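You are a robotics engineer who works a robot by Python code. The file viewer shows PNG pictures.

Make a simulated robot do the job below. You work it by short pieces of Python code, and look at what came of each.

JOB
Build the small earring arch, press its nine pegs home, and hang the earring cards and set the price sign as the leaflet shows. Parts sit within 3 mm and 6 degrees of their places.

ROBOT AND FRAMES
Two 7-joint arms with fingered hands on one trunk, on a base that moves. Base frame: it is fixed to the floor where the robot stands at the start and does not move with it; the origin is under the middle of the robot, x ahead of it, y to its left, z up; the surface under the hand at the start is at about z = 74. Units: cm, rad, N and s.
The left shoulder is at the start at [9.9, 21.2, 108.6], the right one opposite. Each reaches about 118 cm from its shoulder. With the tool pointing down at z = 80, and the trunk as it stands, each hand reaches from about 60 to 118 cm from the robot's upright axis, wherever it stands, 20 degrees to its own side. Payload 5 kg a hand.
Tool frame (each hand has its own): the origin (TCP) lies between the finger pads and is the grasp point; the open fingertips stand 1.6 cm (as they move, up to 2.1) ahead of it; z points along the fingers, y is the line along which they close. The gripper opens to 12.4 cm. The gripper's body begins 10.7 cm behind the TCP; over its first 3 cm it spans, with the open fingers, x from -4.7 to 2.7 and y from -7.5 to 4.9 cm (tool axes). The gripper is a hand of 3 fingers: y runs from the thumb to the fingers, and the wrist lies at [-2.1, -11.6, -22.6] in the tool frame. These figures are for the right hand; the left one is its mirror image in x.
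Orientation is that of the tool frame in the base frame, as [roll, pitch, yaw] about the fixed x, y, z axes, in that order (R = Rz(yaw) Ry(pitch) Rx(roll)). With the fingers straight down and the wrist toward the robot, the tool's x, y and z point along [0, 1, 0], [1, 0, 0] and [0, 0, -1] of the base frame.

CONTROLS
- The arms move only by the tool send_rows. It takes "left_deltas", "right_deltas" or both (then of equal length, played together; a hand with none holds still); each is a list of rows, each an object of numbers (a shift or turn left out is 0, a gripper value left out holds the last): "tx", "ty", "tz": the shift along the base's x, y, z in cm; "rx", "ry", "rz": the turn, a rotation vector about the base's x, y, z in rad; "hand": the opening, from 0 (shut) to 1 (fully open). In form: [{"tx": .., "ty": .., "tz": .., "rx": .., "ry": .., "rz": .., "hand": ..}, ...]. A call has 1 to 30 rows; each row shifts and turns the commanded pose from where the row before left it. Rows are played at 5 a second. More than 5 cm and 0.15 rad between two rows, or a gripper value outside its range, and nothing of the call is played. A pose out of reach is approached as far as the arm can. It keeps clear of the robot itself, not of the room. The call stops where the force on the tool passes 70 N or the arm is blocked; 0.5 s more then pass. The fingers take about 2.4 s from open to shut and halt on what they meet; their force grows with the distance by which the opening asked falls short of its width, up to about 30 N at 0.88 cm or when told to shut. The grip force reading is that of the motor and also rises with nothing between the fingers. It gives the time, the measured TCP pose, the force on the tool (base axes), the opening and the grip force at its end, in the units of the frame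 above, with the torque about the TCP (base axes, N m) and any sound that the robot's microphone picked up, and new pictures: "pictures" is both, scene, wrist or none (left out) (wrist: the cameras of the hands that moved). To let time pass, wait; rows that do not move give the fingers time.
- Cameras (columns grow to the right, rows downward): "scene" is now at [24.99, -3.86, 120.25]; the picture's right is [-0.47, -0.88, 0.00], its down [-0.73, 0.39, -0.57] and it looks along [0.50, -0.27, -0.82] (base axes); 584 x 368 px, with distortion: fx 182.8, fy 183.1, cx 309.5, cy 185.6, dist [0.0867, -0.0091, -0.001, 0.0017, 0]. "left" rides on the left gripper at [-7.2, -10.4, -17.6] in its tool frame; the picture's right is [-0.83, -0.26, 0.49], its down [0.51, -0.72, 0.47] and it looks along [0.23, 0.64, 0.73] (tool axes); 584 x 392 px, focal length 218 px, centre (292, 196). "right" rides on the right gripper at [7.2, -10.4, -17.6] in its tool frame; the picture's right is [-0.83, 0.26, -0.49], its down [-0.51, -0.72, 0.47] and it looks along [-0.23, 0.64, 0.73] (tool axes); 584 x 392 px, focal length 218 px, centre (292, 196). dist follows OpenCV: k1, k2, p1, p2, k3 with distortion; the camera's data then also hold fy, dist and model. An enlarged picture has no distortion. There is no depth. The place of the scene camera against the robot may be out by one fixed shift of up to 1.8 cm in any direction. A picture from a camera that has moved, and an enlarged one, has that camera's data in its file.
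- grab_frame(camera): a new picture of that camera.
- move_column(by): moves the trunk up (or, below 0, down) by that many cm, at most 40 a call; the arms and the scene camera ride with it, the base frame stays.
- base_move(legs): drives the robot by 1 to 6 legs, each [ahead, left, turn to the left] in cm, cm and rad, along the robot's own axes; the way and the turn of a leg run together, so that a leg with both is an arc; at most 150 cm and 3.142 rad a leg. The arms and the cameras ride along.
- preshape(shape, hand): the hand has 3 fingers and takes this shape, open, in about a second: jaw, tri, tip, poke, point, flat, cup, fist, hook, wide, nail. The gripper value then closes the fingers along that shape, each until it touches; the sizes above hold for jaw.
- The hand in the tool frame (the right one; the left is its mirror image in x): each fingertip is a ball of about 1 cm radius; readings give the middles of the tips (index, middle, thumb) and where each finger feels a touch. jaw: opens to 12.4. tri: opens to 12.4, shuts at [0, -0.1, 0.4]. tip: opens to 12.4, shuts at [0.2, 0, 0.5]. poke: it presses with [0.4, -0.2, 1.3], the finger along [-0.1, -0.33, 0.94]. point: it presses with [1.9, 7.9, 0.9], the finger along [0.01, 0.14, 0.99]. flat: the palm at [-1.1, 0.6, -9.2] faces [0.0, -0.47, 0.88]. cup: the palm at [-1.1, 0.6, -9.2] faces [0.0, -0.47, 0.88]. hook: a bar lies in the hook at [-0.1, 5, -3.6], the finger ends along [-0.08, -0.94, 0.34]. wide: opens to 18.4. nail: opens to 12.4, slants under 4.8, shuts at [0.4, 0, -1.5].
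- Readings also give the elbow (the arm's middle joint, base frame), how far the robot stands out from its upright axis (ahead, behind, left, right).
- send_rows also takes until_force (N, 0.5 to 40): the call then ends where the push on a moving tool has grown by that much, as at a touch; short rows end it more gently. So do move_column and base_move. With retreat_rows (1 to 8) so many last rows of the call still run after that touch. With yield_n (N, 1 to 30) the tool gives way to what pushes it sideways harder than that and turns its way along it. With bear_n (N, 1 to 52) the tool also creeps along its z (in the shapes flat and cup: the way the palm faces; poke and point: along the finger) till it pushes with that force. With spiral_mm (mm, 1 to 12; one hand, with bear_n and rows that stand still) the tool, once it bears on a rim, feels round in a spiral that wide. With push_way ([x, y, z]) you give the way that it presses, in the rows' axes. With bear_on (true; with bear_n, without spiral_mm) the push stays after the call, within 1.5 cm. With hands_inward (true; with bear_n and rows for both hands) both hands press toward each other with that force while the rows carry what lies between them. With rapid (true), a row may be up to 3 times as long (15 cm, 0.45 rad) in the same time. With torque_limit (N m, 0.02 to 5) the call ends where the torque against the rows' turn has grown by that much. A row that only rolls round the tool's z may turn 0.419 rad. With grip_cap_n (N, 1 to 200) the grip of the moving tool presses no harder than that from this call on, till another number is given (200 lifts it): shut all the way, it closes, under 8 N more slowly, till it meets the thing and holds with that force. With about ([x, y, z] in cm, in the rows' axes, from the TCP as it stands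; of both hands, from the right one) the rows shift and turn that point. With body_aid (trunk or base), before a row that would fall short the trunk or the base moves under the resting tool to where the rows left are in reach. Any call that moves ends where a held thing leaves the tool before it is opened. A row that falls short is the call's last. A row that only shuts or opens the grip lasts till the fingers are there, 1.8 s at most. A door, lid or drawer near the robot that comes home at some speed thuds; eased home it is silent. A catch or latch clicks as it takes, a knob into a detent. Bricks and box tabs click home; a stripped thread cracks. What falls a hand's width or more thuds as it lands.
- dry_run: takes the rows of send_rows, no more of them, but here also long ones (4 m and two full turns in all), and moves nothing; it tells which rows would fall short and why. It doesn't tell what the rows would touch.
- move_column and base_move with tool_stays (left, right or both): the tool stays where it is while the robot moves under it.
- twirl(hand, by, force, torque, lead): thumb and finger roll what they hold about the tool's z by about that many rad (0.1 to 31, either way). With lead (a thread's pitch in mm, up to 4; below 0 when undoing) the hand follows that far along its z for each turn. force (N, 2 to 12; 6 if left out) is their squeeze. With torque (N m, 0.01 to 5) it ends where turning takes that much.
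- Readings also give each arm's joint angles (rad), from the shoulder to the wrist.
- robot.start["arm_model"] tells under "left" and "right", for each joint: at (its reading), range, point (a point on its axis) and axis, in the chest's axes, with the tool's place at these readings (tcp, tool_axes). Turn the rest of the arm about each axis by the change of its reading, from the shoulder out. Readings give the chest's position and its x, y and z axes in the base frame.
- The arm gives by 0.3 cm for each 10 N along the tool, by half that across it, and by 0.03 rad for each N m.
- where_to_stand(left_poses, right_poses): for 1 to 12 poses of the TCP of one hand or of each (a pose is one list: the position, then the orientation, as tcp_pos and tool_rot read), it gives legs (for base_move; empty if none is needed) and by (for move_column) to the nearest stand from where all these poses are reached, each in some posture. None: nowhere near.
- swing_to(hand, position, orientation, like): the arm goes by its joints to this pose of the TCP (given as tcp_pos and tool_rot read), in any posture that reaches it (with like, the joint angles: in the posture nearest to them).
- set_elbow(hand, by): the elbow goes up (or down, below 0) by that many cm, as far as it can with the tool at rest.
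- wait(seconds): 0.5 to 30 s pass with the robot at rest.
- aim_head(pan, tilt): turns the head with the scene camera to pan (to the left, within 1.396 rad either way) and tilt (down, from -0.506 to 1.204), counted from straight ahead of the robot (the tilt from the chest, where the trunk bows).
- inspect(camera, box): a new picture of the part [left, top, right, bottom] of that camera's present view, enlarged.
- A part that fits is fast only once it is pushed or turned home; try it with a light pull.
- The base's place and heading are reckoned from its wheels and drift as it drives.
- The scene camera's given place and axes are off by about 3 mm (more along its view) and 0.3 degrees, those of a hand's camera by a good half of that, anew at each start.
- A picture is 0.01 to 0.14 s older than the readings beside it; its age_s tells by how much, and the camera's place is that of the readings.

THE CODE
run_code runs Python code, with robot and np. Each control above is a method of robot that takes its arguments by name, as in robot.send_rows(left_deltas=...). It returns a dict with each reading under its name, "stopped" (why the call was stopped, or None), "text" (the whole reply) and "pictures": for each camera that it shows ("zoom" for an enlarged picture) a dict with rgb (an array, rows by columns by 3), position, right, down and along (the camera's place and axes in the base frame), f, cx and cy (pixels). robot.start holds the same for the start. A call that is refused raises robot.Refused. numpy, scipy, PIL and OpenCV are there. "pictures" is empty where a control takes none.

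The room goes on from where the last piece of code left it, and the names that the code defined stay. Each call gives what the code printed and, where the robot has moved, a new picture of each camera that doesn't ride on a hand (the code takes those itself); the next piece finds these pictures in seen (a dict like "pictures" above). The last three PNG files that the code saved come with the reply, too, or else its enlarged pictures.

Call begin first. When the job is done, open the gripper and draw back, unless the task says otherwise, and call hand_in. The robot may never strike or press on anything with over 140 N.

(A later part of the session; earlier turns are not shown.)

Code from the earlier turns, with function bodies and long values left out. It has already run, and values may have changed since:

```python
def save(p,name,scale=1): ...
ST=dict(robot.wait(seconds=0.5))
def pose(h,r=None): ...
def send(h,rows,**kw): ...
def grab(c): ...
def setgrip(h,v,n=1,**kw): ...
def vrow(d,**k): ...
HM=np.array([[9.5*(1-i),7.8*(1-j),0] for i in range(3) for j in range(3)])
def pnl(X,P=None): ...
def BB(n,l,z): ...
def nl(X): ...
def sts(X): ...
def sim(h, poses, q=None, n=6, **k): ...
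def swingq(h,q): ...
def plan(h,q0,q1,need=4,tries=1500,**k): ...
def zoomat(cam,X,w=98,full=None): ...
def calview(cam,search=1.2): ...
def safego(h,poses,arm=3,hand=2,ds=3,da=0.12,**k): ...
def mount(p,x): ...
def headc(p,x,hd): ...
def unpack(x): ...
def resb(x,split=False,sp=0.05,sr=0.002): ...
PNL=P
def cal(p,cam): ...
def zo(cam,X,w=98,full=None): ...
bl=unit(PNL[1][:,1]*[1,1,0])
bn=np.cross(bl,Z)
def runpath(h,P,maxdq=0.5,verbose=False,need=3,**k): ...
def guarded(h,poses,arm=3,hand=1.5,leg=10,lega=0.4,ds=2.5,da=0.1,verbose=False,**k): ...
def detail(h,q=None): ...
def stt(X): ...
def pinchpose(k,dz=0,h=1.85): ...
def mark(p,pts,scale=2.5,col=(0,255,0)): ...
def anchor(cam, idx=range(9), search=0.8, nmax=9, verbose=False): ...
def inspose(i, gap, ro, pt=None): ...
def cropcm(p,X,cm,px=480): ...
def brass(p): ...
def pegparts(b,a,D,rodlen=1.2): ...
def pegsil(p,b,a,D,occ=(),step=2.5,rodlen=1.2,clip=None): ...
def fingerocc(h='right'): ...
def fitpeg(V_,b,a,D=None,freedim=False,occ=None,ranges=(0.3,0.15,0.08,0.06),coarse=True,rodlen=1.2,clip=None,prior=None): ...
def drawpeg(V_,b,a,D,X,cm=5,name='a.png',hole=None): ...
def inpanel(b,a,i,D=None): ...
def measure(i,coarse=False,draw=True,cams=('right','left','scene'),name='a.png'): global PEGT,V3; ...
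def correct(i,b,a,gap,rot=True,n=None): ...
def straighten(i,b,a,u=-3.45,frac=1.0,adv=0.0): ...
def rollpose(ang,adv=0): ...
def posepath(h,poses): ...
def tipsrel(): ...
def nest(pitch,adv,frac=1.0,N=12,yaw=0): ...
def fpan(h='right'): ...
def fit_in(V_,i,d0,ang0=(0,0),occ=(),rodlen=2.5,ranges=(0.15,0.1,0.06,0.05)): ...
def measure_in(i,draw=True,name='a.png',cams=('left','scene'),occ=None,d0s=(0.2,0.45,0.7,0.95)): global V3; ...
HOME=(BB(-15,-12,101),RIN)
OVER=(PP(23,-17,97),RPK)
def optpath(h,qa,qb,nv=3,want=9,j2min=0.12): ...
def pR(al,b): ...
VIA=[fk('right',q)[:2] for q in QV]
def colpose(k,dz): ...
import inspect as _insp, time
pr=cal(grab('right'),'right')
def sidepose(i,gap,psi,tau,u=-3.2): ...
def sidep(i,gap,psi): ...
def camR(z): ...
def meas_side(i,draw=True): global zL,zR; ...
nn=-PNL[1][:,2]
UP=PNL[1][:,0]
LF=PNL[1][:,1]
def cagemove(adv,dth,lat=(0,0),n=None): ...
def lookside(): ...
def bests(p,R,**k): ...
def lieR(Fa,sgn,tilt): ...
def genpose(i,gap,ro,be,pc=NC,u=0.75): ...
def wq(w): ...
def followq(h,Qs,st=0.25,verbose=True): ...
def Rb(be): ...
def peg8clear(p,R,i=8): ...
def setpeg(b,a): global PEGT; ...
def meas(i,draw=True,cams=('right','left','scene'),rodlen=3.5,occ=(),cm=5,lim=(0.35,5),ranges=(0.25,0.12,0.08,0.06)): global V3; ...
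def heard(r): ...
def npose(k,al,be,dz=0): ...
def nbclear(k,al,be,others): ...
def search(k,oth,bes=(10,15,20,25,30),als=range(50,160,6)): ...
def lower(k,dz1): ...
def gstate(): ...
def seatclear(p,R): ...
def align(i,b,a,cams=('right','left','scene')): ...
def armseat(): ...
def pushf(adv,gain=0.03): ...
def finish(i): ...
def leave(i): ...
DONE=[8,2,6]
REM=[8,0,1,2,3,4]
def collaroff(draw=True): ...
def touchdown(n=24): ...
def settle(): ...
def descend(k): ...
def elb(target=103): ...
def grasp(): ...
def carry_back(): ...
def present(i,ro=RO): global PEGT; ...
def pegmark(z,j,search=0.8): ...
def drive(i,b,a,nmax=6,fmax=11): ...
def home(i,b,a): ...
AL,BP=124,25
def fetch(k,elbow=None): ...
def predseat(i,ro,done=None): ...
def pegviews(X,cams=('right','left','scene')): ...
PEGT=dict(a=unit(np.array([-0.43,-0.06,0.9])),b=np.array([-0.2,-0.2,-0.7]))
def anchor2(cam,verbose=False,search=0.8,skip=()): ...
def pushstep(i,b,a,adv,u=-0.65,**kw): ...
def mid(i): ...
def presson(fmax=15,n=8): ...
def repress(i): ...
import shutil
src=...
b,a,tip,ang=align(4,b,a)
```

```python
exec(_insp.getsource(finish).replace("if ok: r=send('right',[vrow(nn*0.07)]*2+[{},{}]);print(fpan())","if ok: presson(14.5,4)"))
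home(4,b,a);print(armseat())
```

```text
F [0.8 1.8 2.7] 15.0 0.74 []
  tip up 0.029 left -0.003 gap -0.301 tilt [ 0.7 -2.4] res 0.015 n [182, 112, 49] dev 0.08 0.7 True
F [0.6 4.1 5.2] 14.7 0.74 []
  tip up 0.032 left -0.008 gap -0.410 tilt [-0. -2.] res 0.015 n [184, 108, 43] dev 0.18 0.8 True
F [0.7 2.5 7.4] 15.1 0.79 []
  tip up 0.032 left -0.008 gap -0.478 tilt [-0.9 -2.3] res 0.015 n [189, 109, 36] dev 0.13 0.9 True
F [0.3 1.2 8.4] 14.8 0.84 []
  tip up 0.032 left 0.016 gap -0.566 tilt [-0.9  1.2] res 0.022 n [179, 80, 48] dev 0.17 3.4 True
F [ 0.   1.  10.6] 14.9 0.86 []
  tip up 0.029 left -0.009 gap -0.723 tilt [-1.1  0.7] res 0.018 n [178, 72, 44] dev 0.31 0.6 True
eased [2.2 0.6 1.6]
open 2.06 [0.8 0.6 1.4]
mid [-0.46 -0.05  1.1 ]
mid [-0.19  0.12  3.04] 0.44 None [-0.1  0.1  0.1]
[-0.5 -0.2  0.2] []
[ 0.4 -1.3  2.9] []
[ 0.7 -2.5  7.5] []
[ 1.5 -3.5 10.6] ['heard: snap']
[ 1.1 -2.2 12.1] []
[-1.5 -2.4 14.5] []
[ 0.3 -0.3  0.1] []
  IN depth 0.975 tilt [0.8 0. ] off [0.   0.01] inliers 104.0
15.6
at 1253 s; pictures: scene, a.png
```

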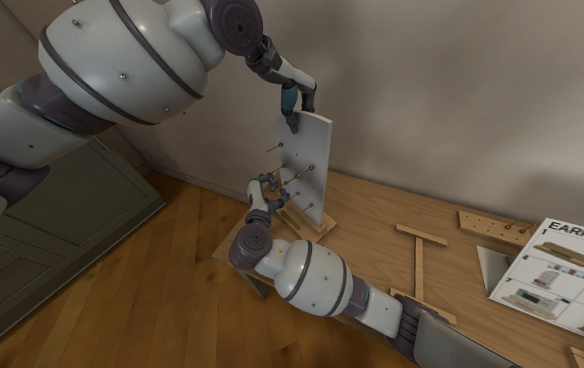

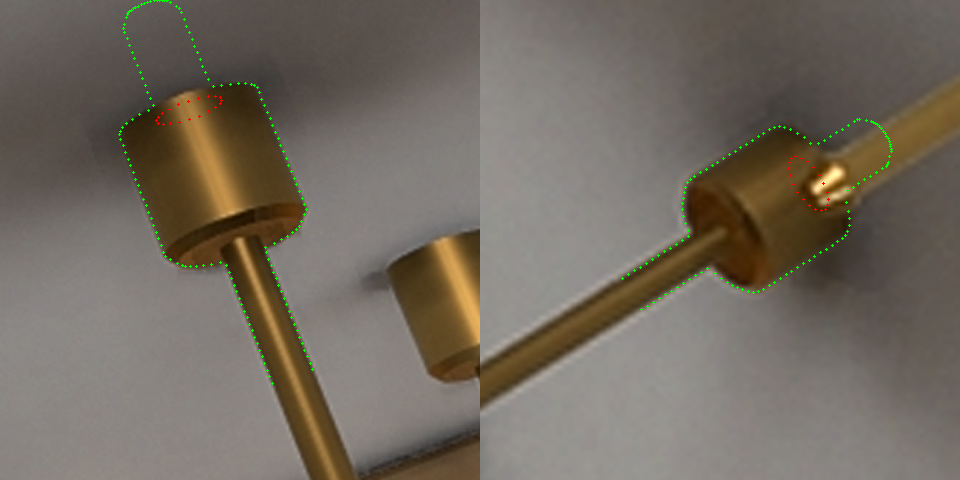

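```python
fetch(3,elbow=104)
```

```text
nb 0.87 {'arm': 6.3, 'hand': 2.0, 'mg': 0.21, 'err': 0.0, 'q': array([ 1.03,  0.05,  1.29,  1.26, -1.36, -1.16,  1.78])}
   [ 1.01 -0.09  1.03  1.67 -1.32 -1.47  1.58] (10.8, 3.0) pred 9.5
   [ 0.95  0.01  1.03  1.53 -1.23 -1.46  1.66] (8.7, 3.9) pred 8.7
   [ 0.94  0.09  1.07  1.39 -1.19 -1.39  1.72] (5.5, 1.9) pred 5.3
{'arm': 5.4, 'hand': 2.0, 'mg': 0.49, 'err': 0.0, 'q': array([ 0.89,  0.1 ,  1.09,  1.26, -1.18, -1.31,  1.83])}
(6.2, 1.9)
  touch True None ballz 77.41
  ncc 0.91 off [ 0.18 -0.05  0.  ]
  touch True [None, None, [-0.24, -1.59, -0.5]] ballz 77.37
  ncc 0.94 off [-0.01  0.02  0.  ]
at 1285 s; pictures: scene, a.png
```

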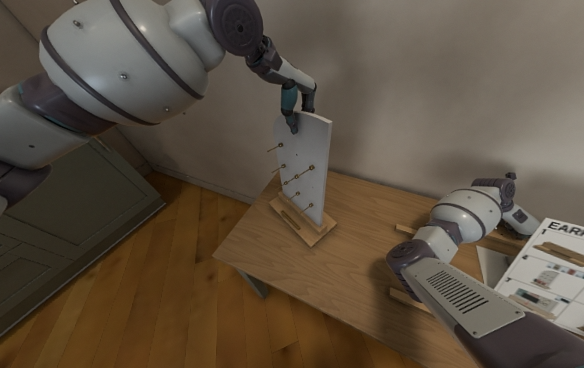

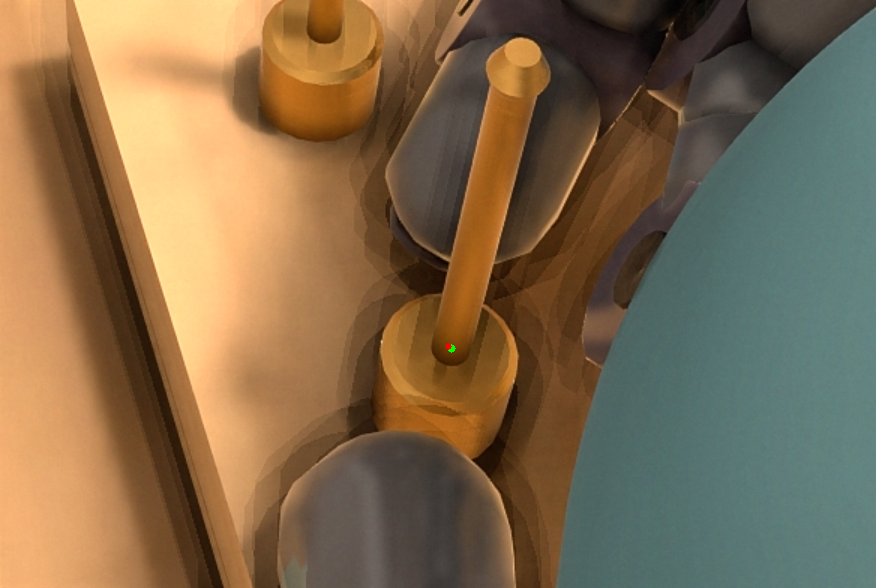

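```python
grasp();REM.remove(3)
shutil.copy('a.png','b.png')
if ST['right_opening']>0.55:
    carry_back()
    print([(ro,predseat(5,np.radians(ro)),seatclear(*inspose(5,0,np.radians(ro)))) for ro in (65,72,85,100,105,110)])
    VERB=True;b,a,tip,ang=present(5,np.radians(106));VERB=False
```

```text
op 2.41 gf 0.2 [None, None, [-0.28, -1.97, -0.61]] [0.48, 2.16, -1.36] [0.36, -2.39, -1.7] [0.34, 0.02, 3.01] z 75.74
  ncc 0.94 off [-0.02  0.07  0.  ]
  op 0.76 gf 15.2 [[0.07, 0.58, -1.0], None, [0.07, -0.92, -1.47]] [0.62, 1.17, -1.4] [0.32, -1.73, -1.73] [0.46, -1.26, 3.3] z 75.7
  op 0.75 gf 11.2 [[0.19, 0.46, -1.22], None, [0.09, -0.89, -1.54]] [0.62, 1.17, -1.4] [0.32, -1.73, -1.73] [-0.36, -0.29, -0.21] z 76.03
  op 0.79 gf 11.2 [[0.33, 0.55, -1.18], None, [0.21, -0.92, -1.67]] [0.62, 1.17, -1.4] [0.38, -1.73, -1.6] [0.1, 0.03, -0.25] z 76.92
{'arm': 5.5, 'hand': 1.8, 'mg': 0.28, 'err': 0.0, 'q': array([ 0.99, -0.12,  0.92,  1.77, -1.34, -1.59,  1.55])}
(5.6, 1.8)
  op 0.62 gf 6.2 [[0.29, 0.51, -1.3], None, [0.16, -0.87, -1.52]] [0.67, 1.19, -1.42] [0.36, -1.62, -1.7] None z 100.87
[(65, (9.7, 17.3, 7.6, 0.24), 1.3), (72, (10.3, 19.1, 7.3, 0.28), 1.3), (85, (11.6, 22.4, 7.0, 0.27), 0.5), (100, (13.3, 26.3, 7.0, 0.27), 0.9), (105, (13.9, 27.6, 7.0, 0.27), 1.2), (110, (14.5, 28.8, 7.0, 0.27), 1.6)]
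seat [4.8, 2.9, 2.2, 1.7, 1.7]
  op 0.69 gf 8.4 [[0.24, 0.54, -1.35], None, [0.19, -0.96, -1.61]] [0.67, 1.19, -1.42] [0.24, -1.75, -1.7] None z 99.56
armseat 15.5
right [0.143, 0.01, -0.03, -0.003, -0.002, 0.004] cost 3.2 drop [] [(8, [0.01, 0.007]), (6, [0.001, -0.005]), (7, [-0.014, -0.008]), (3, [0.005, 0.017]), (4, [-0.0, -0.009])]
left [0.19, -0.207, 0.117, -0.004, 0.001, 0.002] cost 1.5 drop [] [(1, [-0.001, 0.004]), (4, [0.004, -0.016]), (2, [0.001, 0.007])]
scene [-0.076, -0.19, -0.116, -0.003, 0.002, 0.007] cost 12.8 drop [] [(1, [-0.003, 0.005]), (2, [0.015, -0.047]), (3, [0.018, -0.021]), (0, [0.002, 0.006]), (4, [-0.01, 0.004]), (5, [-0.001, 0.008])]
  tip up 0.113 left -0.127 gap 1.235 tilt [ 0.9 -2.7] res 0.016 n [176, 146, 72] dev 0.27 2.7 True
at 1321 s; pictures: scene, b.png, a.png
```

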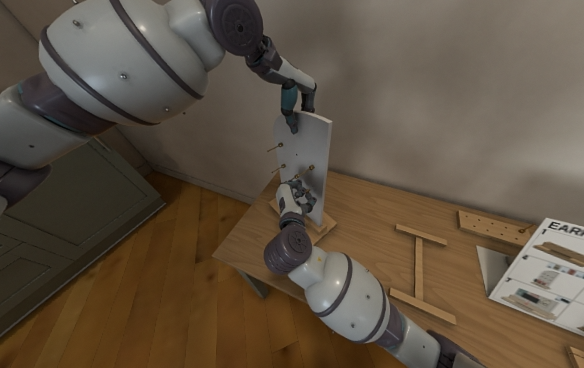

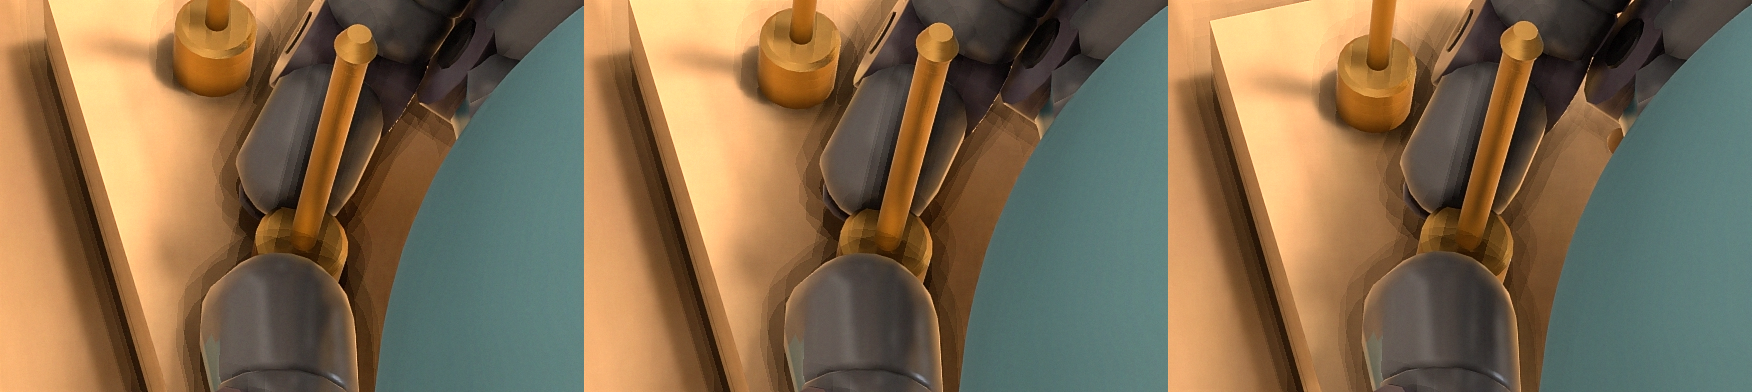

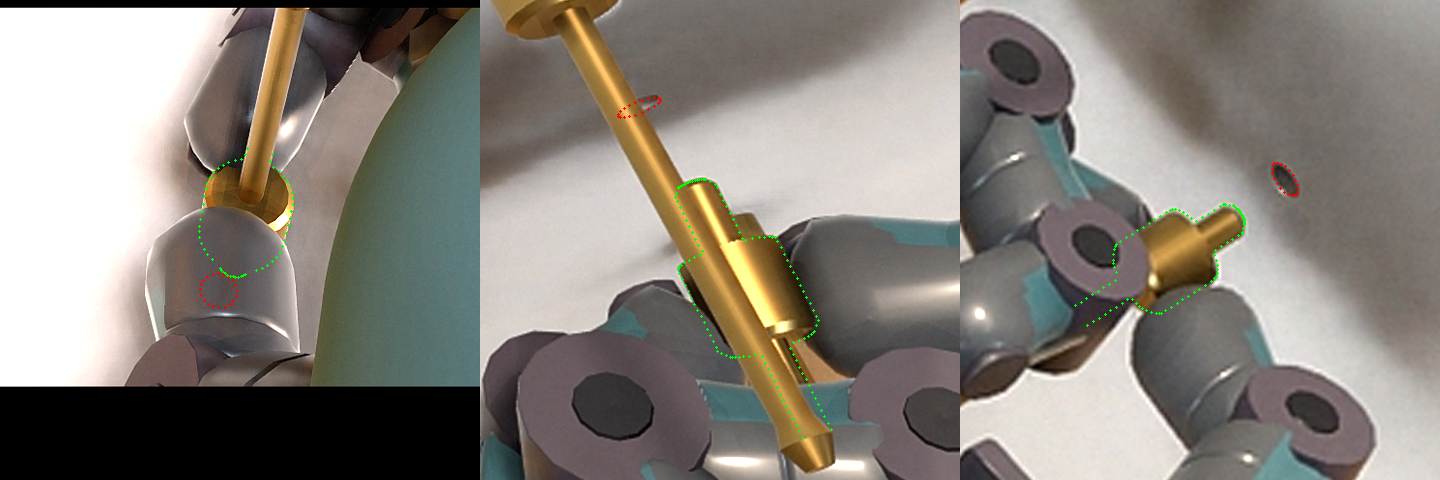

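```python
def pegocc(js): return [(pnl(HM[j]+[0,0,w_]),0.72 if w_<1.3 else 0.27) for j in js for w_ in np.arange(0.5,6.1,0.25)]
OCC=pegocc([2])
_meas=meas
def meas(i,**k): k.setdefault('occ',OCC);return _meas(i,**k)
correct(5,b,a,0.5);b,a,tip,ang=meas(5,rodlen=4.0)
shutil.copy('a.png','b.png')
correct(5,b,a,0.15,rot=max(abs(ang))>1.5);b,a,tip,ang=meas(5,rodlen=4.0)
```

```text
tip up -0.061 left -0.025 gap 0.637 tilt [0.4 0.2] res 0.012 n [177, 136, 60] dev 0.12 0.2 True
  tip up 0.071 left -0.035 gap 0.162 tilt [0.5 0.1] res 0.013 n [176, 131, 58] dev 0.20 0.3 True
at 1323 s; pictures: scene, b.png, a.png
```

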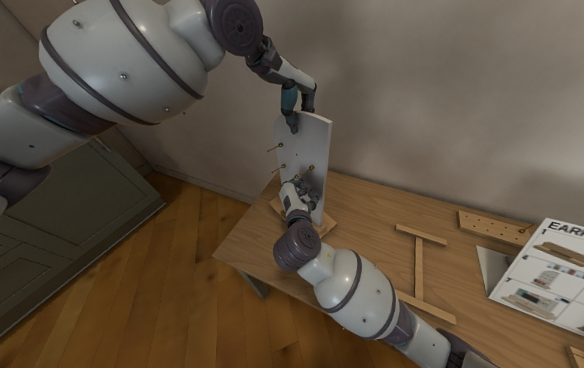

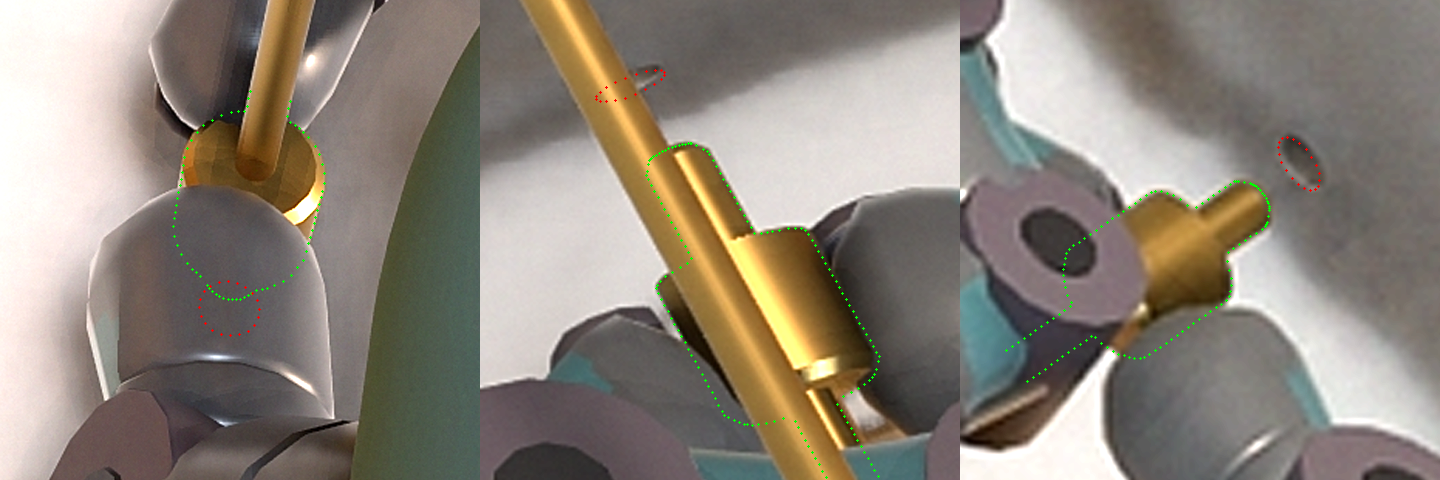

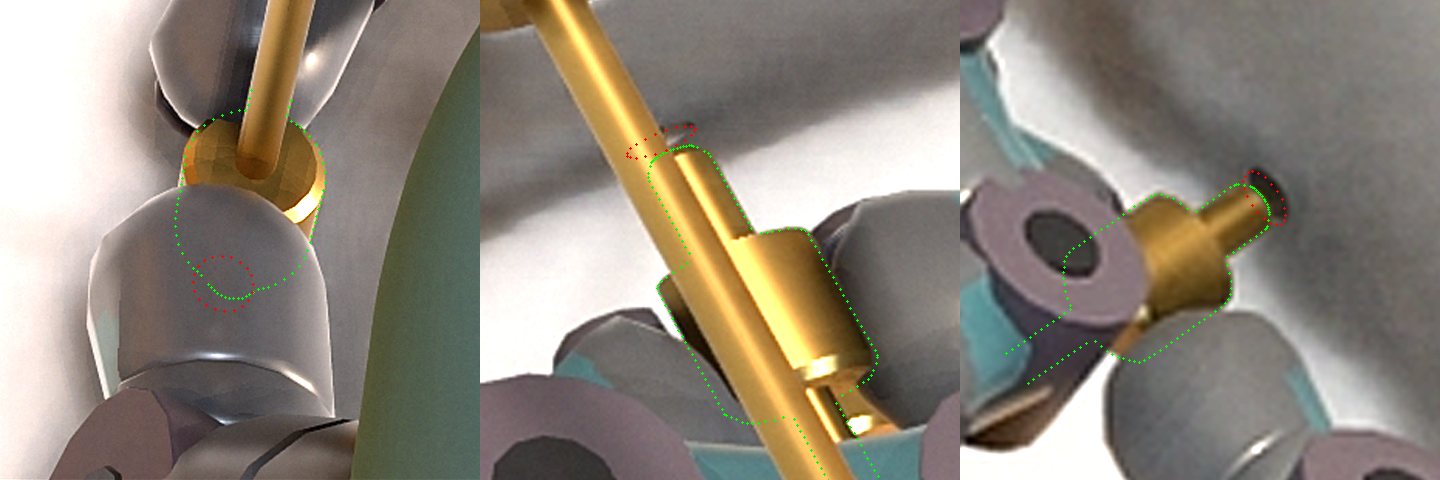

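```python
d=-0.05*UP+0.035*LF
r=send('right',[vrow(d/2)]*2+[vrow(nn*0.05)]*8+[{},{},{}]);print('F',fpan(),ST['right_grip_force'])
b,a,tip,ang=meas(5,rodlen=4.0,lim=(0.45,6))
```

```text
F [-0.6  1.6  1.2] 6.1
  tip up 0.015 left 0.016 gap -0.160 tilt [-0.5  0.9] res 0.012 n [173, 112, 31] dev 0.23 1.4 True
at 1326 s; pictures: scene, a.png
```

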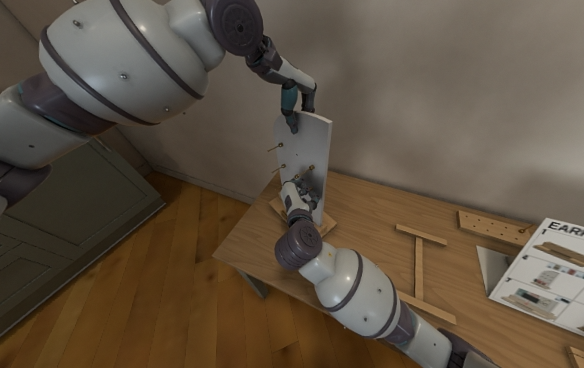

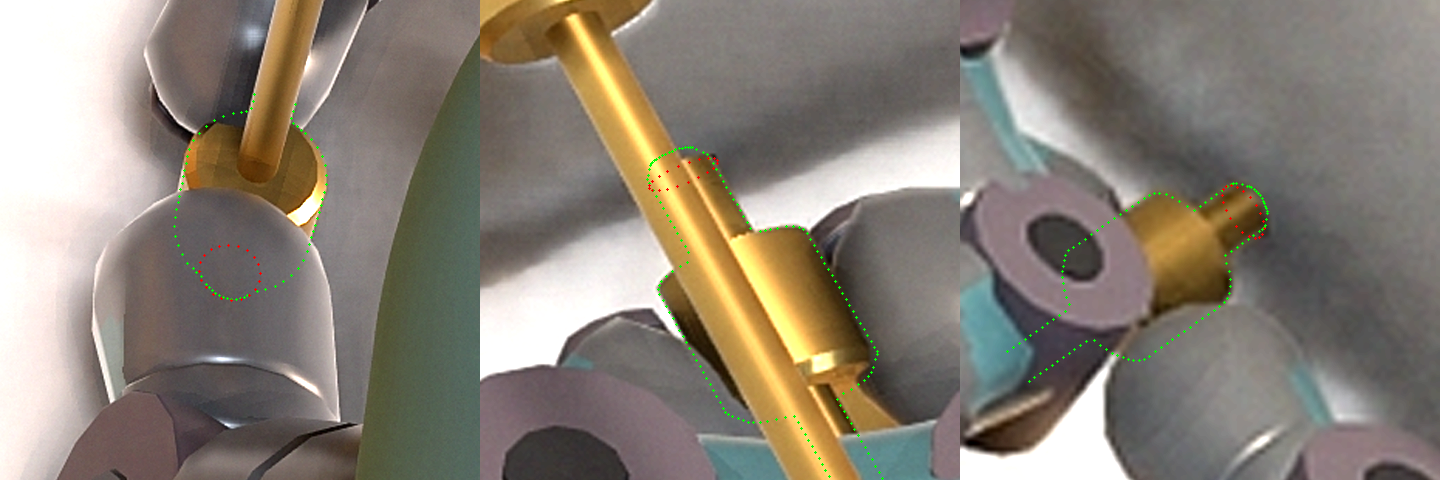

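```python
SKIP=(5,);home(5,b,a);SKIP=();OCC=()
```

```text
F [-0.5  0.4  2. ] 14.4 0.7 []
  tip up 0.011 left 0.020 gap -0.287 tilt [1.3 0.2] res 0.012 n [177, 111, 29] dev 0.33 1.9 True
F [-1.2 -1.3  3.6] 15.5 0.66 []
  tip up 0.012 left 0.028 gap -0.430 tilt [ 0.3 -0.5] res 0.013 n [179, 116, 23] dev 0.23 1.2 True
F [-1.1  0.9  6.6] 14.5 0.72 []
  tip up 0.030 left 0.031 gap -0.539 tilt [ 0.7 -0.3] res 0.013 n [178, 117, 23] dev 0.11 0.3 True
F [-1.   0.8  8.9] 15.1 0.72 []
  tip up 0.020 left 0.017 gap -0.619 tilt [ 0.3 -1.9] res 0.013 n [184, 79, 18] dev 0.17 1.6 True
eased [-0.3  0.9  2.1]
open 1.92 [-0.7  0.2  0.8]
mid [-0.33  0.25  1.42]
mid [-0.15  0.12  2.94] 0.45 None [0.  0.1 0. ]
[-0.3 -1.   2.9] []
[-0.3 -2.   7. ] []
[ 0.3 -1.8  8.3] ['heard: snap']
[ 0.2 -2.2 12.5] []
[ 0.3 -1.4 13.7] []
[-0.1  0.4  0.1] []
  IN depth 1.026 tilt [0.  1.9] off [-0.01 -0.01] inliers 95.0
at 1350 s; pictures: scene, a.png
```

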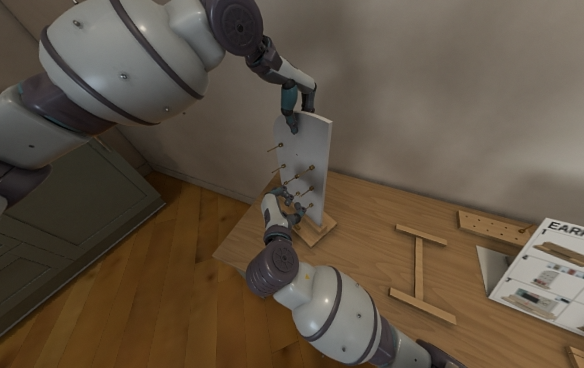

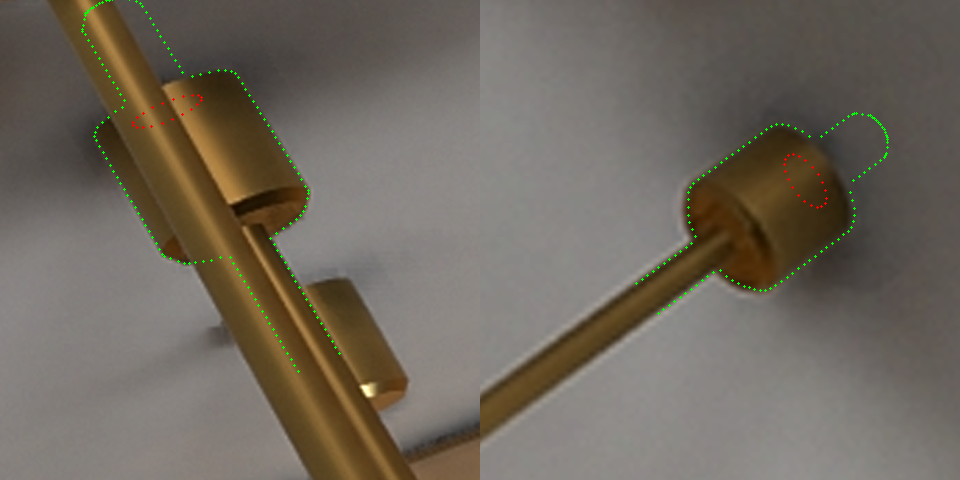

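```python
p,R=pose('right');guarded('right',[(p-bn*3,R),HOME],arm=2,hand=0.5)
guarded('right',VIA+[OVER],leg=14,lega=0.5,arm=4,hand=3)
setgrip('right',0.19,0);elb(104)
AL=125
p,R=pose('right');tg=npose(4,AL,BP,7);midp=(p+tg[0])/2
guarded('right',[(midp,tg[1])],arm=2,hand=1,leg=7,verbose=True);elb(106)
descend(4)
```

```text
[ 1.03 -0.09  1.04  1.68 -1.35 -1.47  1.57] (10.8, 2.9) pred 9.0
   [ 0.94  0.02  0.99  1.58 -1.21 -1.53  1.63] (9.3, 4.4) pred 9.3
nb 9 {'arm': 3.8, 'hand': 1.9, 'mg': 0.33, 'err': 0.0, 'q': array([ 1.08,  0.1 ,  1.4 ,  1.21, -1.43, -1.09,  1.77])}
   [ 1.09  0.01  1.25  1.47 -1.38 -1.27  1.61] (6.9, 3.3) pred 7.3
   [ 1.07  0.1   1.28  1.34 -1.34 -1.23  1.66] (3.7, 1.7) pred 3.6
{'arm': 3.4, 'hand': 1.7, 'mg': 0.5, 'err': 0.0, 'q': array([ 1.02,  0.11,  1.3 ,  1.22, -1.34, -1.16,  1.78])}
(4.0, 2.0)
  touch True [None, None, [-0.16, -1.61, -0.71]] ballz 77.54
  ncc 0.81 off [ 0.35 -0.04  0.  ]
  touch True [None, None, [-0.24, -1.7, -0.55]] ballz 77.53
  ncc 0.96 off [-0.03  0.03  0.  ]
at 1383 s; pictures: scene, a.png
```

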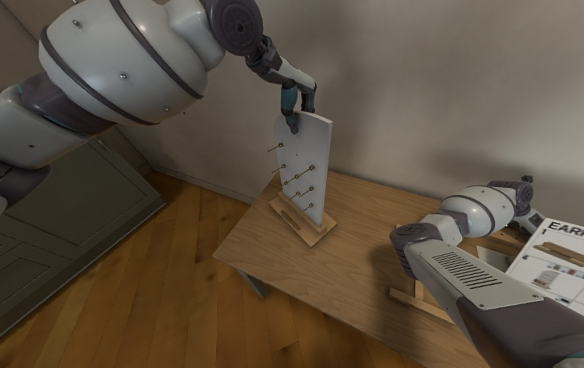

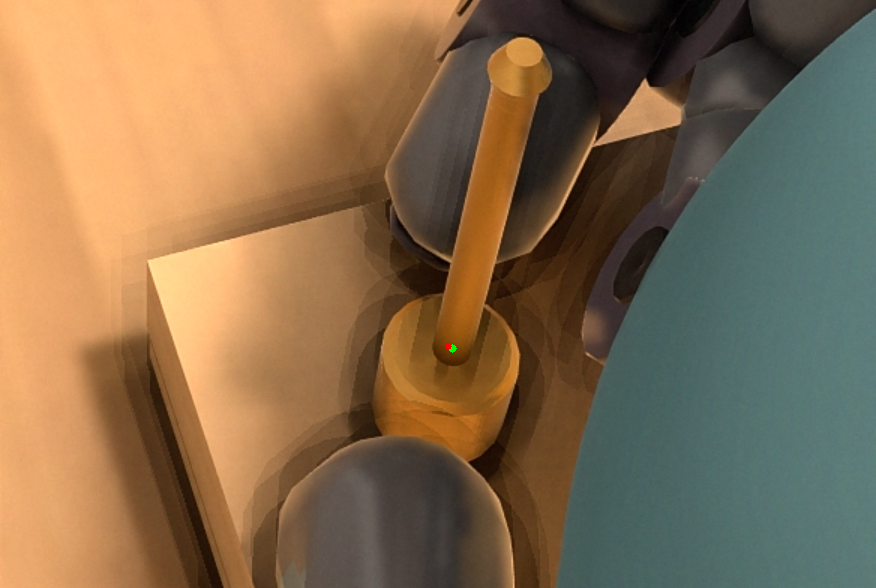

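```python
grasp();REM.remove(4)
shutil.copy('a.png','b.png')
if ST['right_opening']>0.55:
    carry_back()
    print([(ro,predseat(1,np.radians(ro)),seatclear(*inspose(1,0,np.radians(ro)))) for ro in (65,72,85,100,105,110)])
    VERB=True;b,a,tip,ang=present(1,np.radians(106));VERB=False
```

```text
op 2.37 gf 0.1 [None, None, [-0.28, -1.76, -0.55]] [0.44, 2.18, -1.36] [0.32, -2.21, -1.75] [0.93, 0.42, 3.13] z 75.91
  ncc 0.96 off [-0.05  0.04  0.  ]
  op 0.77 gf 15.3 [[0.23, 0.48, -1.15], None, [0.06, -0.85, -1.32]] [0.55, 1.22, -1.39] [0.31, -1.69, -1.65] [0.68, -0.28, 3.59] z 75.74
  op 0.77 gf 15.3 [[0.16, 0.48, -1.05], None, [0.13, -0.82, -1.42]] [0.55, 1.22, -1.39] [0.29, -1.55, -1.71] [-0.5, -0.73, -0.38] z 76.17
  op 0.76 gf 7.4 [[0.31, 0.51, -1.28], None, [0.25, -0.92, -1.56]] [0.55, 1.22, -1.39] [0.41, -1.81, -1.56] [-0.08, -0.2, -0.17] z 76.94
{'arm': 3.6, 'hand': 1.4, 'mg': 0.18, 'err': 0.0, 'q': array([ 1.14, -0.22,  1.1 ,  1.77, -1.48, -1.4 ,  1.52])}
(3.9, 1.6)
  op 0.59 gf 12.9 [[0.27, 0.49, -1.26], None, [0.21, -0.96, -1.34]] [0.6, 1.1, -1.39] [0.39, -1.63, -1.69] None z 100.82
[(65, (6.0, 4.7, 8.1, 0.12), 1.6), (72, (7.0, 6.6, 8.5, 0.17), 1.3), (85, (8.3, 10.5, 9.2, 0.24), 0.9), (100, (9.0, 14.7, 8.4, 0.27), 0.3), (105, (9.4, 16.1, 8.1, 0.27), -0.1), (110, (9.8, 17.4, 7.8, 0.27), -0.3)]
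seat [3.9, 1.9, 1.1, 0.3, 0.1]
Traceback (most recent call last):
  File "code237", line 6, in <module>
    VERB=True;b,a,tip,ang=present(1,np.radians(106));VERB=False
                          ~~~~~~~^^^^^^^^^^^^^^^^^^^
  File "code207", line 11, in present
    if min(sc_)<0.8: raise RuntimeError('seated peg in the way')
                     ^^^^^^^^^^^^^^^^^^^^^^^^^^^^^^^^^^^^^^^^^^^
RuntimeError: seated peg in the way
at 1417 s; pictures: scene, a.png, b.png
```

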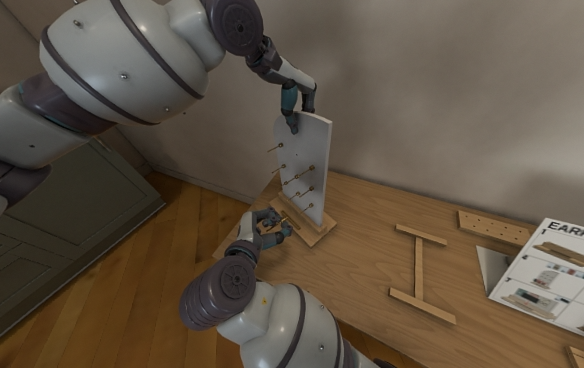

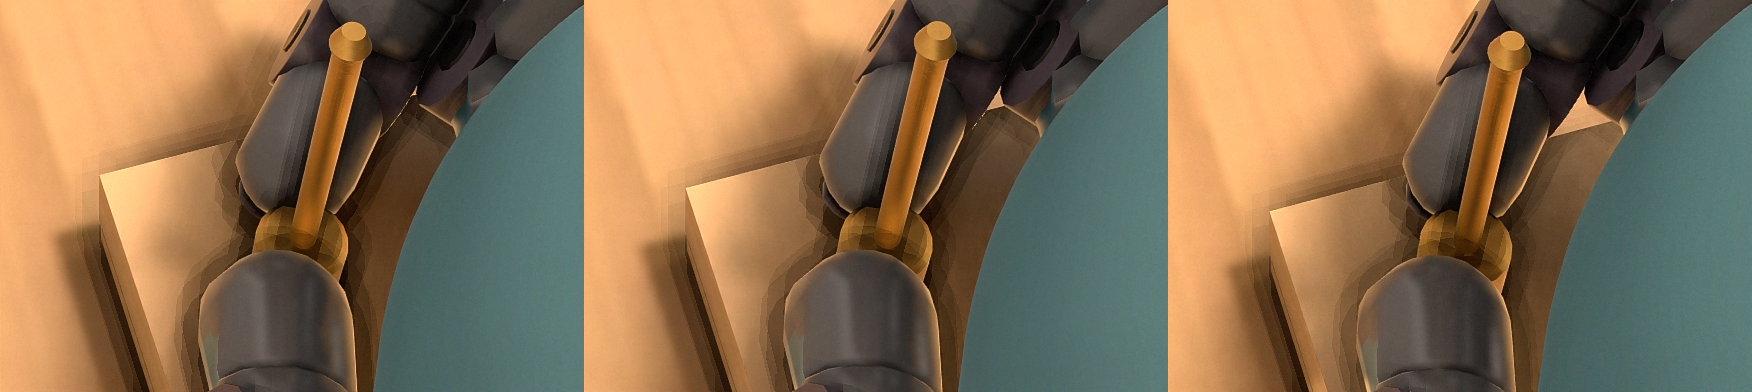

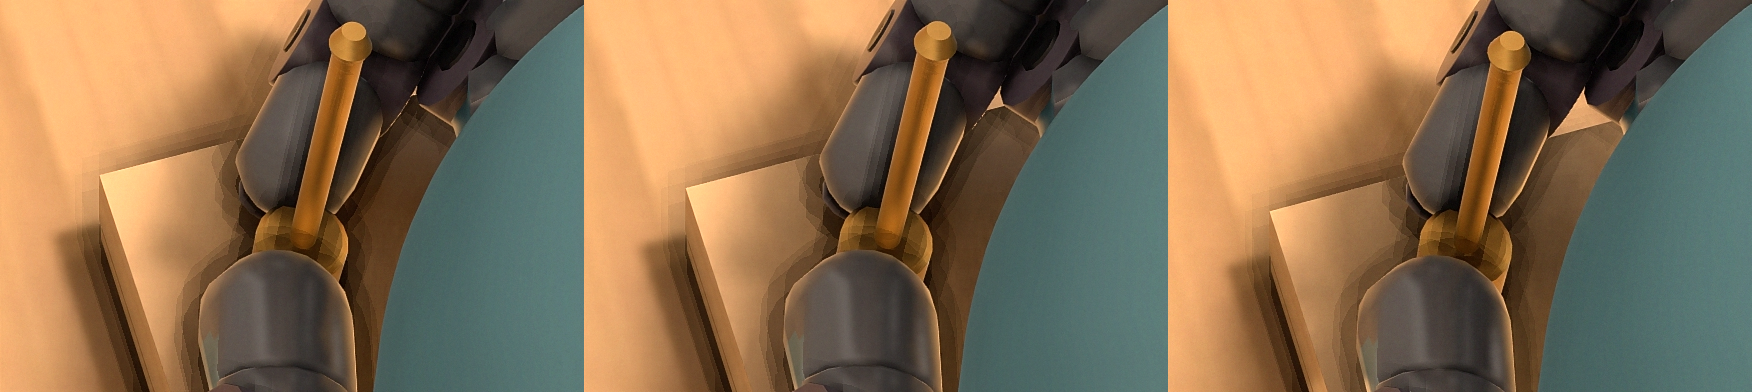

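```python
VERB=True;b,a,tip,ang=present(1,np.radians(72));VERB=False
```

```text
seat [4.2, 2.4, 1.8, 1.2, 1.1]
  op 0.71 gf 6.7 [[0.45, 0.56, -1.47], None, [0.29, -0.88, -1.67]] [0.58, 1.1, -1.39] [0.45, -1.72, -1.75] None z 108.83
armseat 5.2
right [0.158, 0.098, 0.086, -0.002, -0.005, 0.007] cost 7.1 drop [] [(8, [0.002, 0.003]), (2, [0.004, 0.014]), (6, [-0.001, -0.003]), (7, [-0.01, -0.004]), (3, [-0.001, 0.021]), (4, [-0.015, -0.005]), (5, [0.014, -0.018])]
left [-0.047, -0.194, 0.066, -0.003, 0.001, 0.001] cost 1.0 drop [] [(1, [0.001, 0.0]), (2, [-0.006, -0.0])]
scene [0.002, -0.081, 0.091, 0.001, 0.001, 0.001] cost 3.1 drop [] [(1, [0.002, 0.009]), (2, [-0.005, -0.022]), (0, [-0.001, -0.015])]
  tip up 0.058 left -0.071 gap 1.574 tilt [1.2 0. ] res 0.008 n [171, 252, 40] dev 0.27 1.4 True
at 1421 s; pictures: scene, a.png
```

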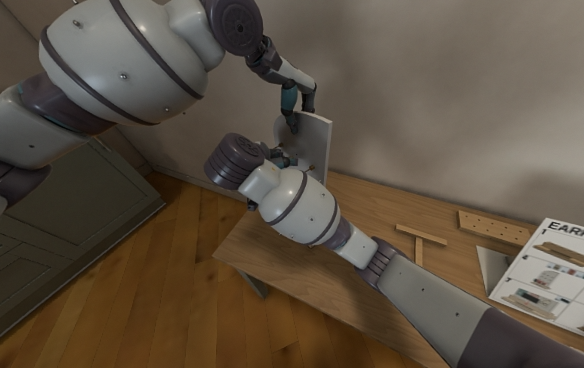

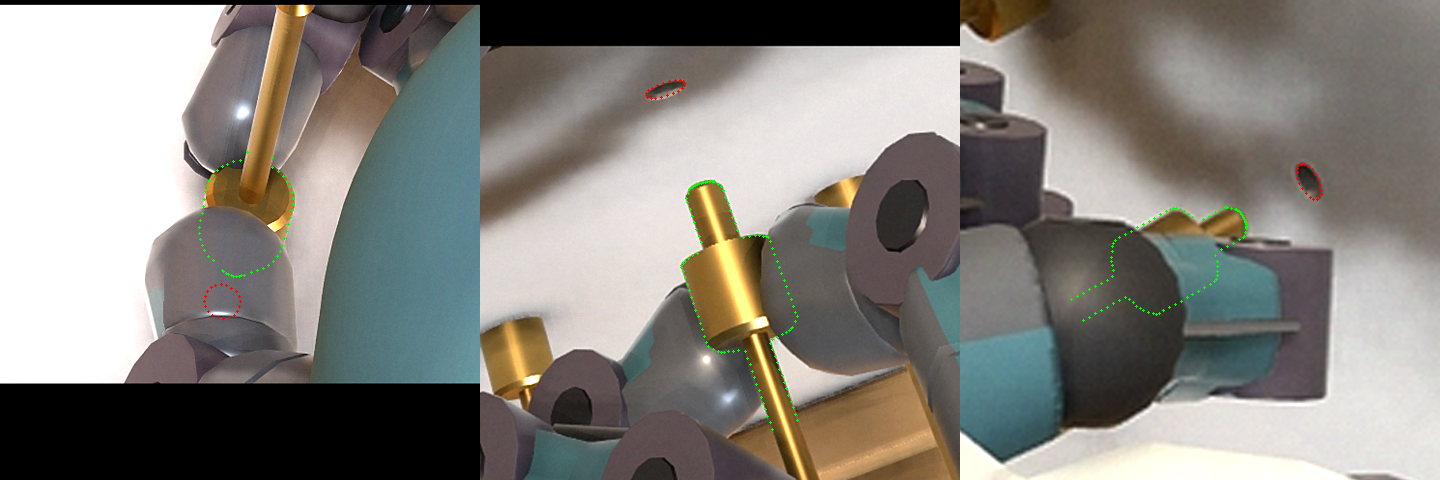

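```python
src=src.replace("if len(obs)<2: return None","if len(obs)<(1 if cam=='left' else 2): return None").replace("range(0,min(3,n-1))","range(0,max(1,min(3,n-1)))").replace("len(obs)-len(drop)>=3","len(obs)-len(drop)>=2")
exec(src);anchor2('left',True)
VERB=True;b,a,tip,ang=align(1,b,a);VERB=False
```

```text
left [-0.05, -0.196, 0.061, -0.003, 0.0, 0.001] cost 1.0 drop [] [(1, [0.001, 0.0]), (2, [-0.005, -0.0])]
right [0.221, -0.064, 0.073, 0.001, -0.005, 0.006] cost 7.2 drop [] [(8, [0.003, 0.006]), (2, [0.004, 0.014]), (6, [0.003, 0.002]), (7, [-0.012, -0.009]), (3, [0.002, 0.019]), (4, [-0.011, -0.006]), (5, [0.016, -0.018])]
left [-0.058, -0.213, 0.063, -0.003, 0.0, 0.001] cost 0.0 drop [] [(2, [-0.0, 0.0])]
no anchor scene
  tip up -0.004 left -0.061 gap 0.436 tilt [ 0.8 -0.1] res 0.008 n [173, 235] dev 0.09 0.3 True
right [0.139, 0.037, 0.08, -0.0, -0.006, 0.006] cost 6.8 drop [] [(8, [0.003, 0.004]), (2, [0.004, 0.014]), (6, [-0.001, -0.001]), (7, [-0.012, -0.007]), (3, [0.002, 0.02]), (4, [-0.013, -0.007]), (5, [0.015, -0.018])]
left [-0.054, -0.209, 0.071, -0.003, 0.0, 0.001] cost 0.0 drop [] [(2, [-0.0, 0.0])]
no anchor scene
  tip up 0.009 left 0.033 gap 0.085 tilt [ 0.8 -0.1] res 0.008 n [171, 234] dev 0.07 0.0 True
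F [-1.4  1.   1.8] 15.0
right [0.241, 0.04, 0.132, -0.001, -0.006, 0.006] cost 8.1 drop [] [(8, [0.004, 0.006]), (2, [0.004, 0.013]), (6, [0.001, 0.001]), (7, [-0.016, -0.009]), (3, [0.001, 0.021]), (4, [-0.013, -0.005]), (5, [0.014, -0.017])]
left [-0.064, -0.203, 0.062, -0.003, 0.001, 0.001] cost 0.0 drop [] [(2, [-0.0, 0.0])]
no anchor scene
  tip up 0.034 left -0.009 gap -0.177 tilt [ 1.8 -0.6] res 0.008 n [175, 201] dev 0.08 1.1 True
at 1425 s; pictures: scene, a.png
```

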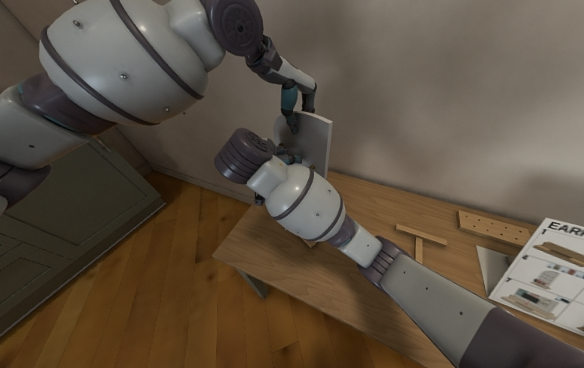

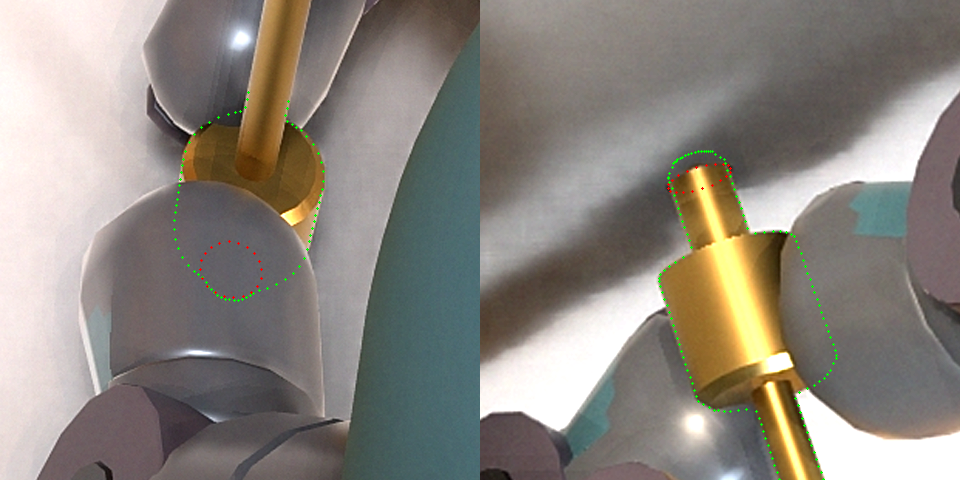

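```python
SKIP=(1,);home(1,b,a);SKIP=();print(DONE)
```

```text
F [-1.2  1.5  2.1] 15.2 0.71 []
no anchor scene
  tip up 0.033 left -0.011 gap -0.236 tilt [ 1.6 -1.3] res 0.008 n [177, 194] dev 0.12 0.7 True
F [-1.3  2.4  4. ] 15.2 0.71 []
no anchor scene
  tip up 0.027 left -0.007 gap -0.352 tilt [ 1.9 -1.9] res 0.008 n [178, 189] dev 0.12 0.8 True
F [-1.6  0.9  6.2] 14.9 0.73 []
no anchor scene
  tip up 0.023 left -0.004 gap -0.474 tilt [ 2.3 -2.6] res 0.008 n [184, 183] dev 0.15 0.8 True
F [-2.4  2.1  8.8] 15.1 0.76 []
no anchor scene
  tip up 0.027 left -0.010 gap -0.542 tilt [ 2.1 -3.1] res 0.008 n [186, 185] dev 0.05 0.4 True
F [-2.2  1.  10.8] 15.5 0.84 []
no anchor scene
  tip up 0.029 left -0.010 gap -0.609 tilt [ 2.4 -2.8] res 0.008 n [185, 182] dev 0.16 0.4 True
eased [-0.8  0.9  1.9]
open 1.88 [-0.4 -0.1  1.3]
mid [-0.33 -0.08  1.34]
mid [-0.08 -0.1   3.03] 0.52 None [ 0.1 -0.1 -0. ]
[ 0.8 -0.6  3.1] []
[ 0.9 -1.6  7.6] []
[ 1.4 -1.5  8.7] ['heard: snap']
[ 2.9 -2.7 12.4] []
[-0.6 -2.2 14.1] []
[ 0.7 -0.9 -0.7] []
  IN depth 0.986 tilt [-1.2  1. ] off [-0.   -0.01] inliers 128.0
[8, 2, 6, 7, 3, 0, 4, 5, 1]
at 1451 s; pictures: scene, a.png
```

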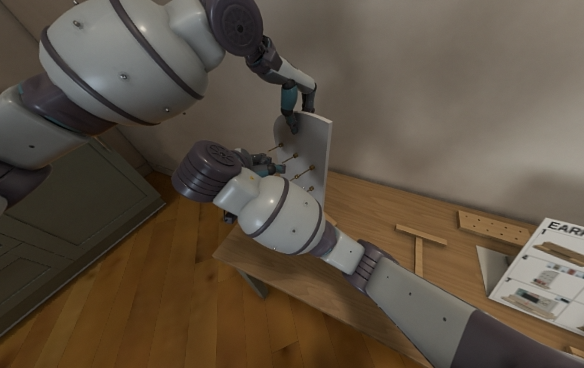

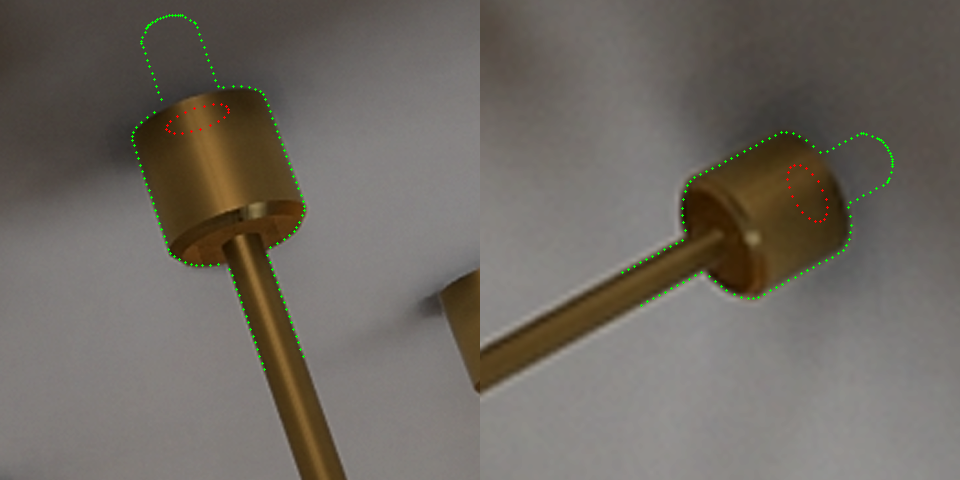

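```python
p,R=pose('right');guarded('right',[(p-bn*3,R),HOME],arm=2,hand=0.5)
Rv=genpose(2,1,np.radians(75),np.radians(-60))[1]
camt=np.array([7.2,-10.4,-17.6])
pv_=pnl(np.array([-4.5,-30,0.9]))-Rv@camt
print(nl(pv_),sim('right',[(BB(-16,-20,104),Rv),(pv_,Rv)]))
guarded('right',[(BB(-16,-20,104),Rv),(pv_,Rv)],arm=3,hand=2,verbose=False)
pr=cal(grab('right'),'right');print(PNL[1].T@(pr['position']-PNL[0]))
save(mark(pr,[pnl(h_) for h_ in HM],2),'a.png')
```

```text
[  1.69 -15.07 110.94] {'arm': 7.5, 'hand': -1.8, 'mg': 0.15, 'err': 0.0, 'q': array([ 1.  ,  0.79, -1.61,  2.18, -1.44, -1.45, -0.7 ])}
Traceback (most recent call last):
  File "code241", line 6, in <module>
    guarded('right',[(BB(-16,-20,104),Rv),(pv_,Rv)],arm=3,hand=2,verbose=False)
    ~~~~~~~^^^^^^^^^^^^^^^^^^^^^^^^^^^^^^^^^^^^^^^^^^^^^^^^^^^^^^^^^^^^^^^^^^^^
  File "code85", line 6, in guarded
    if o['arm']<arm or o['hand']<hand: raise RuntimeError('tight '+str(o))
                                       ^^^^^^^^^^^^^^^^^^^^^^^^^^^^^^^^^^^
RuntimeError: tight {'arm': 11.0, 'hand': -1.8, 'mg': 0.33, 'err': 0.0, 'q': array([ 0.84,  0.78, -1.43,  2.18, -1.49, -1.33, -0.71])}
at 1461 s; pictures: scene
```

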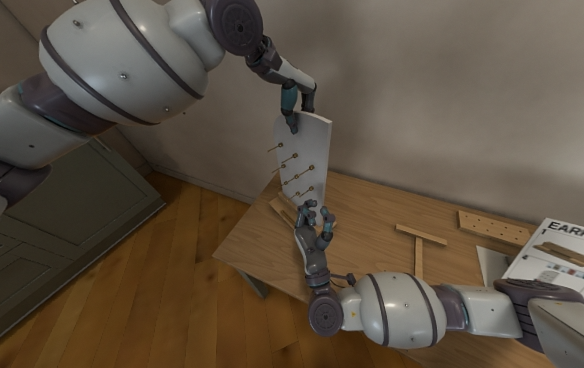

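```python
pv_=pnl(np.array([-4.5,-38,0.9]))-Rv@camt
p,R=pose('right');print(nl(p),nl(pv_));path=[(p-bl*5,Rv),(pv_,Rv)];print(sim('right',path))
guarded('right',path,arm=3,hand=2)
pr=cal(grab('right'),'right');print(PNL[1].T@(pr['position']-PNL[0]))
save(mark(pr,[pnl(h_) for h_ in HM],2),'a.png')
```

```text
[ -7.06 -17.49 107.42] [  1.69 -23.07 110.94]
{'arm': 10.7, 'hand': 3.3, 'mg': 0.22, 'err': 0.0, 'q': array([ 0.77,  0.92, -1.48,  2.3 , -1.58, -1.4 , -0.69])}
[ -4.22 -37.61   0.74]
at 1463 s; pictures: scene, a.png
```

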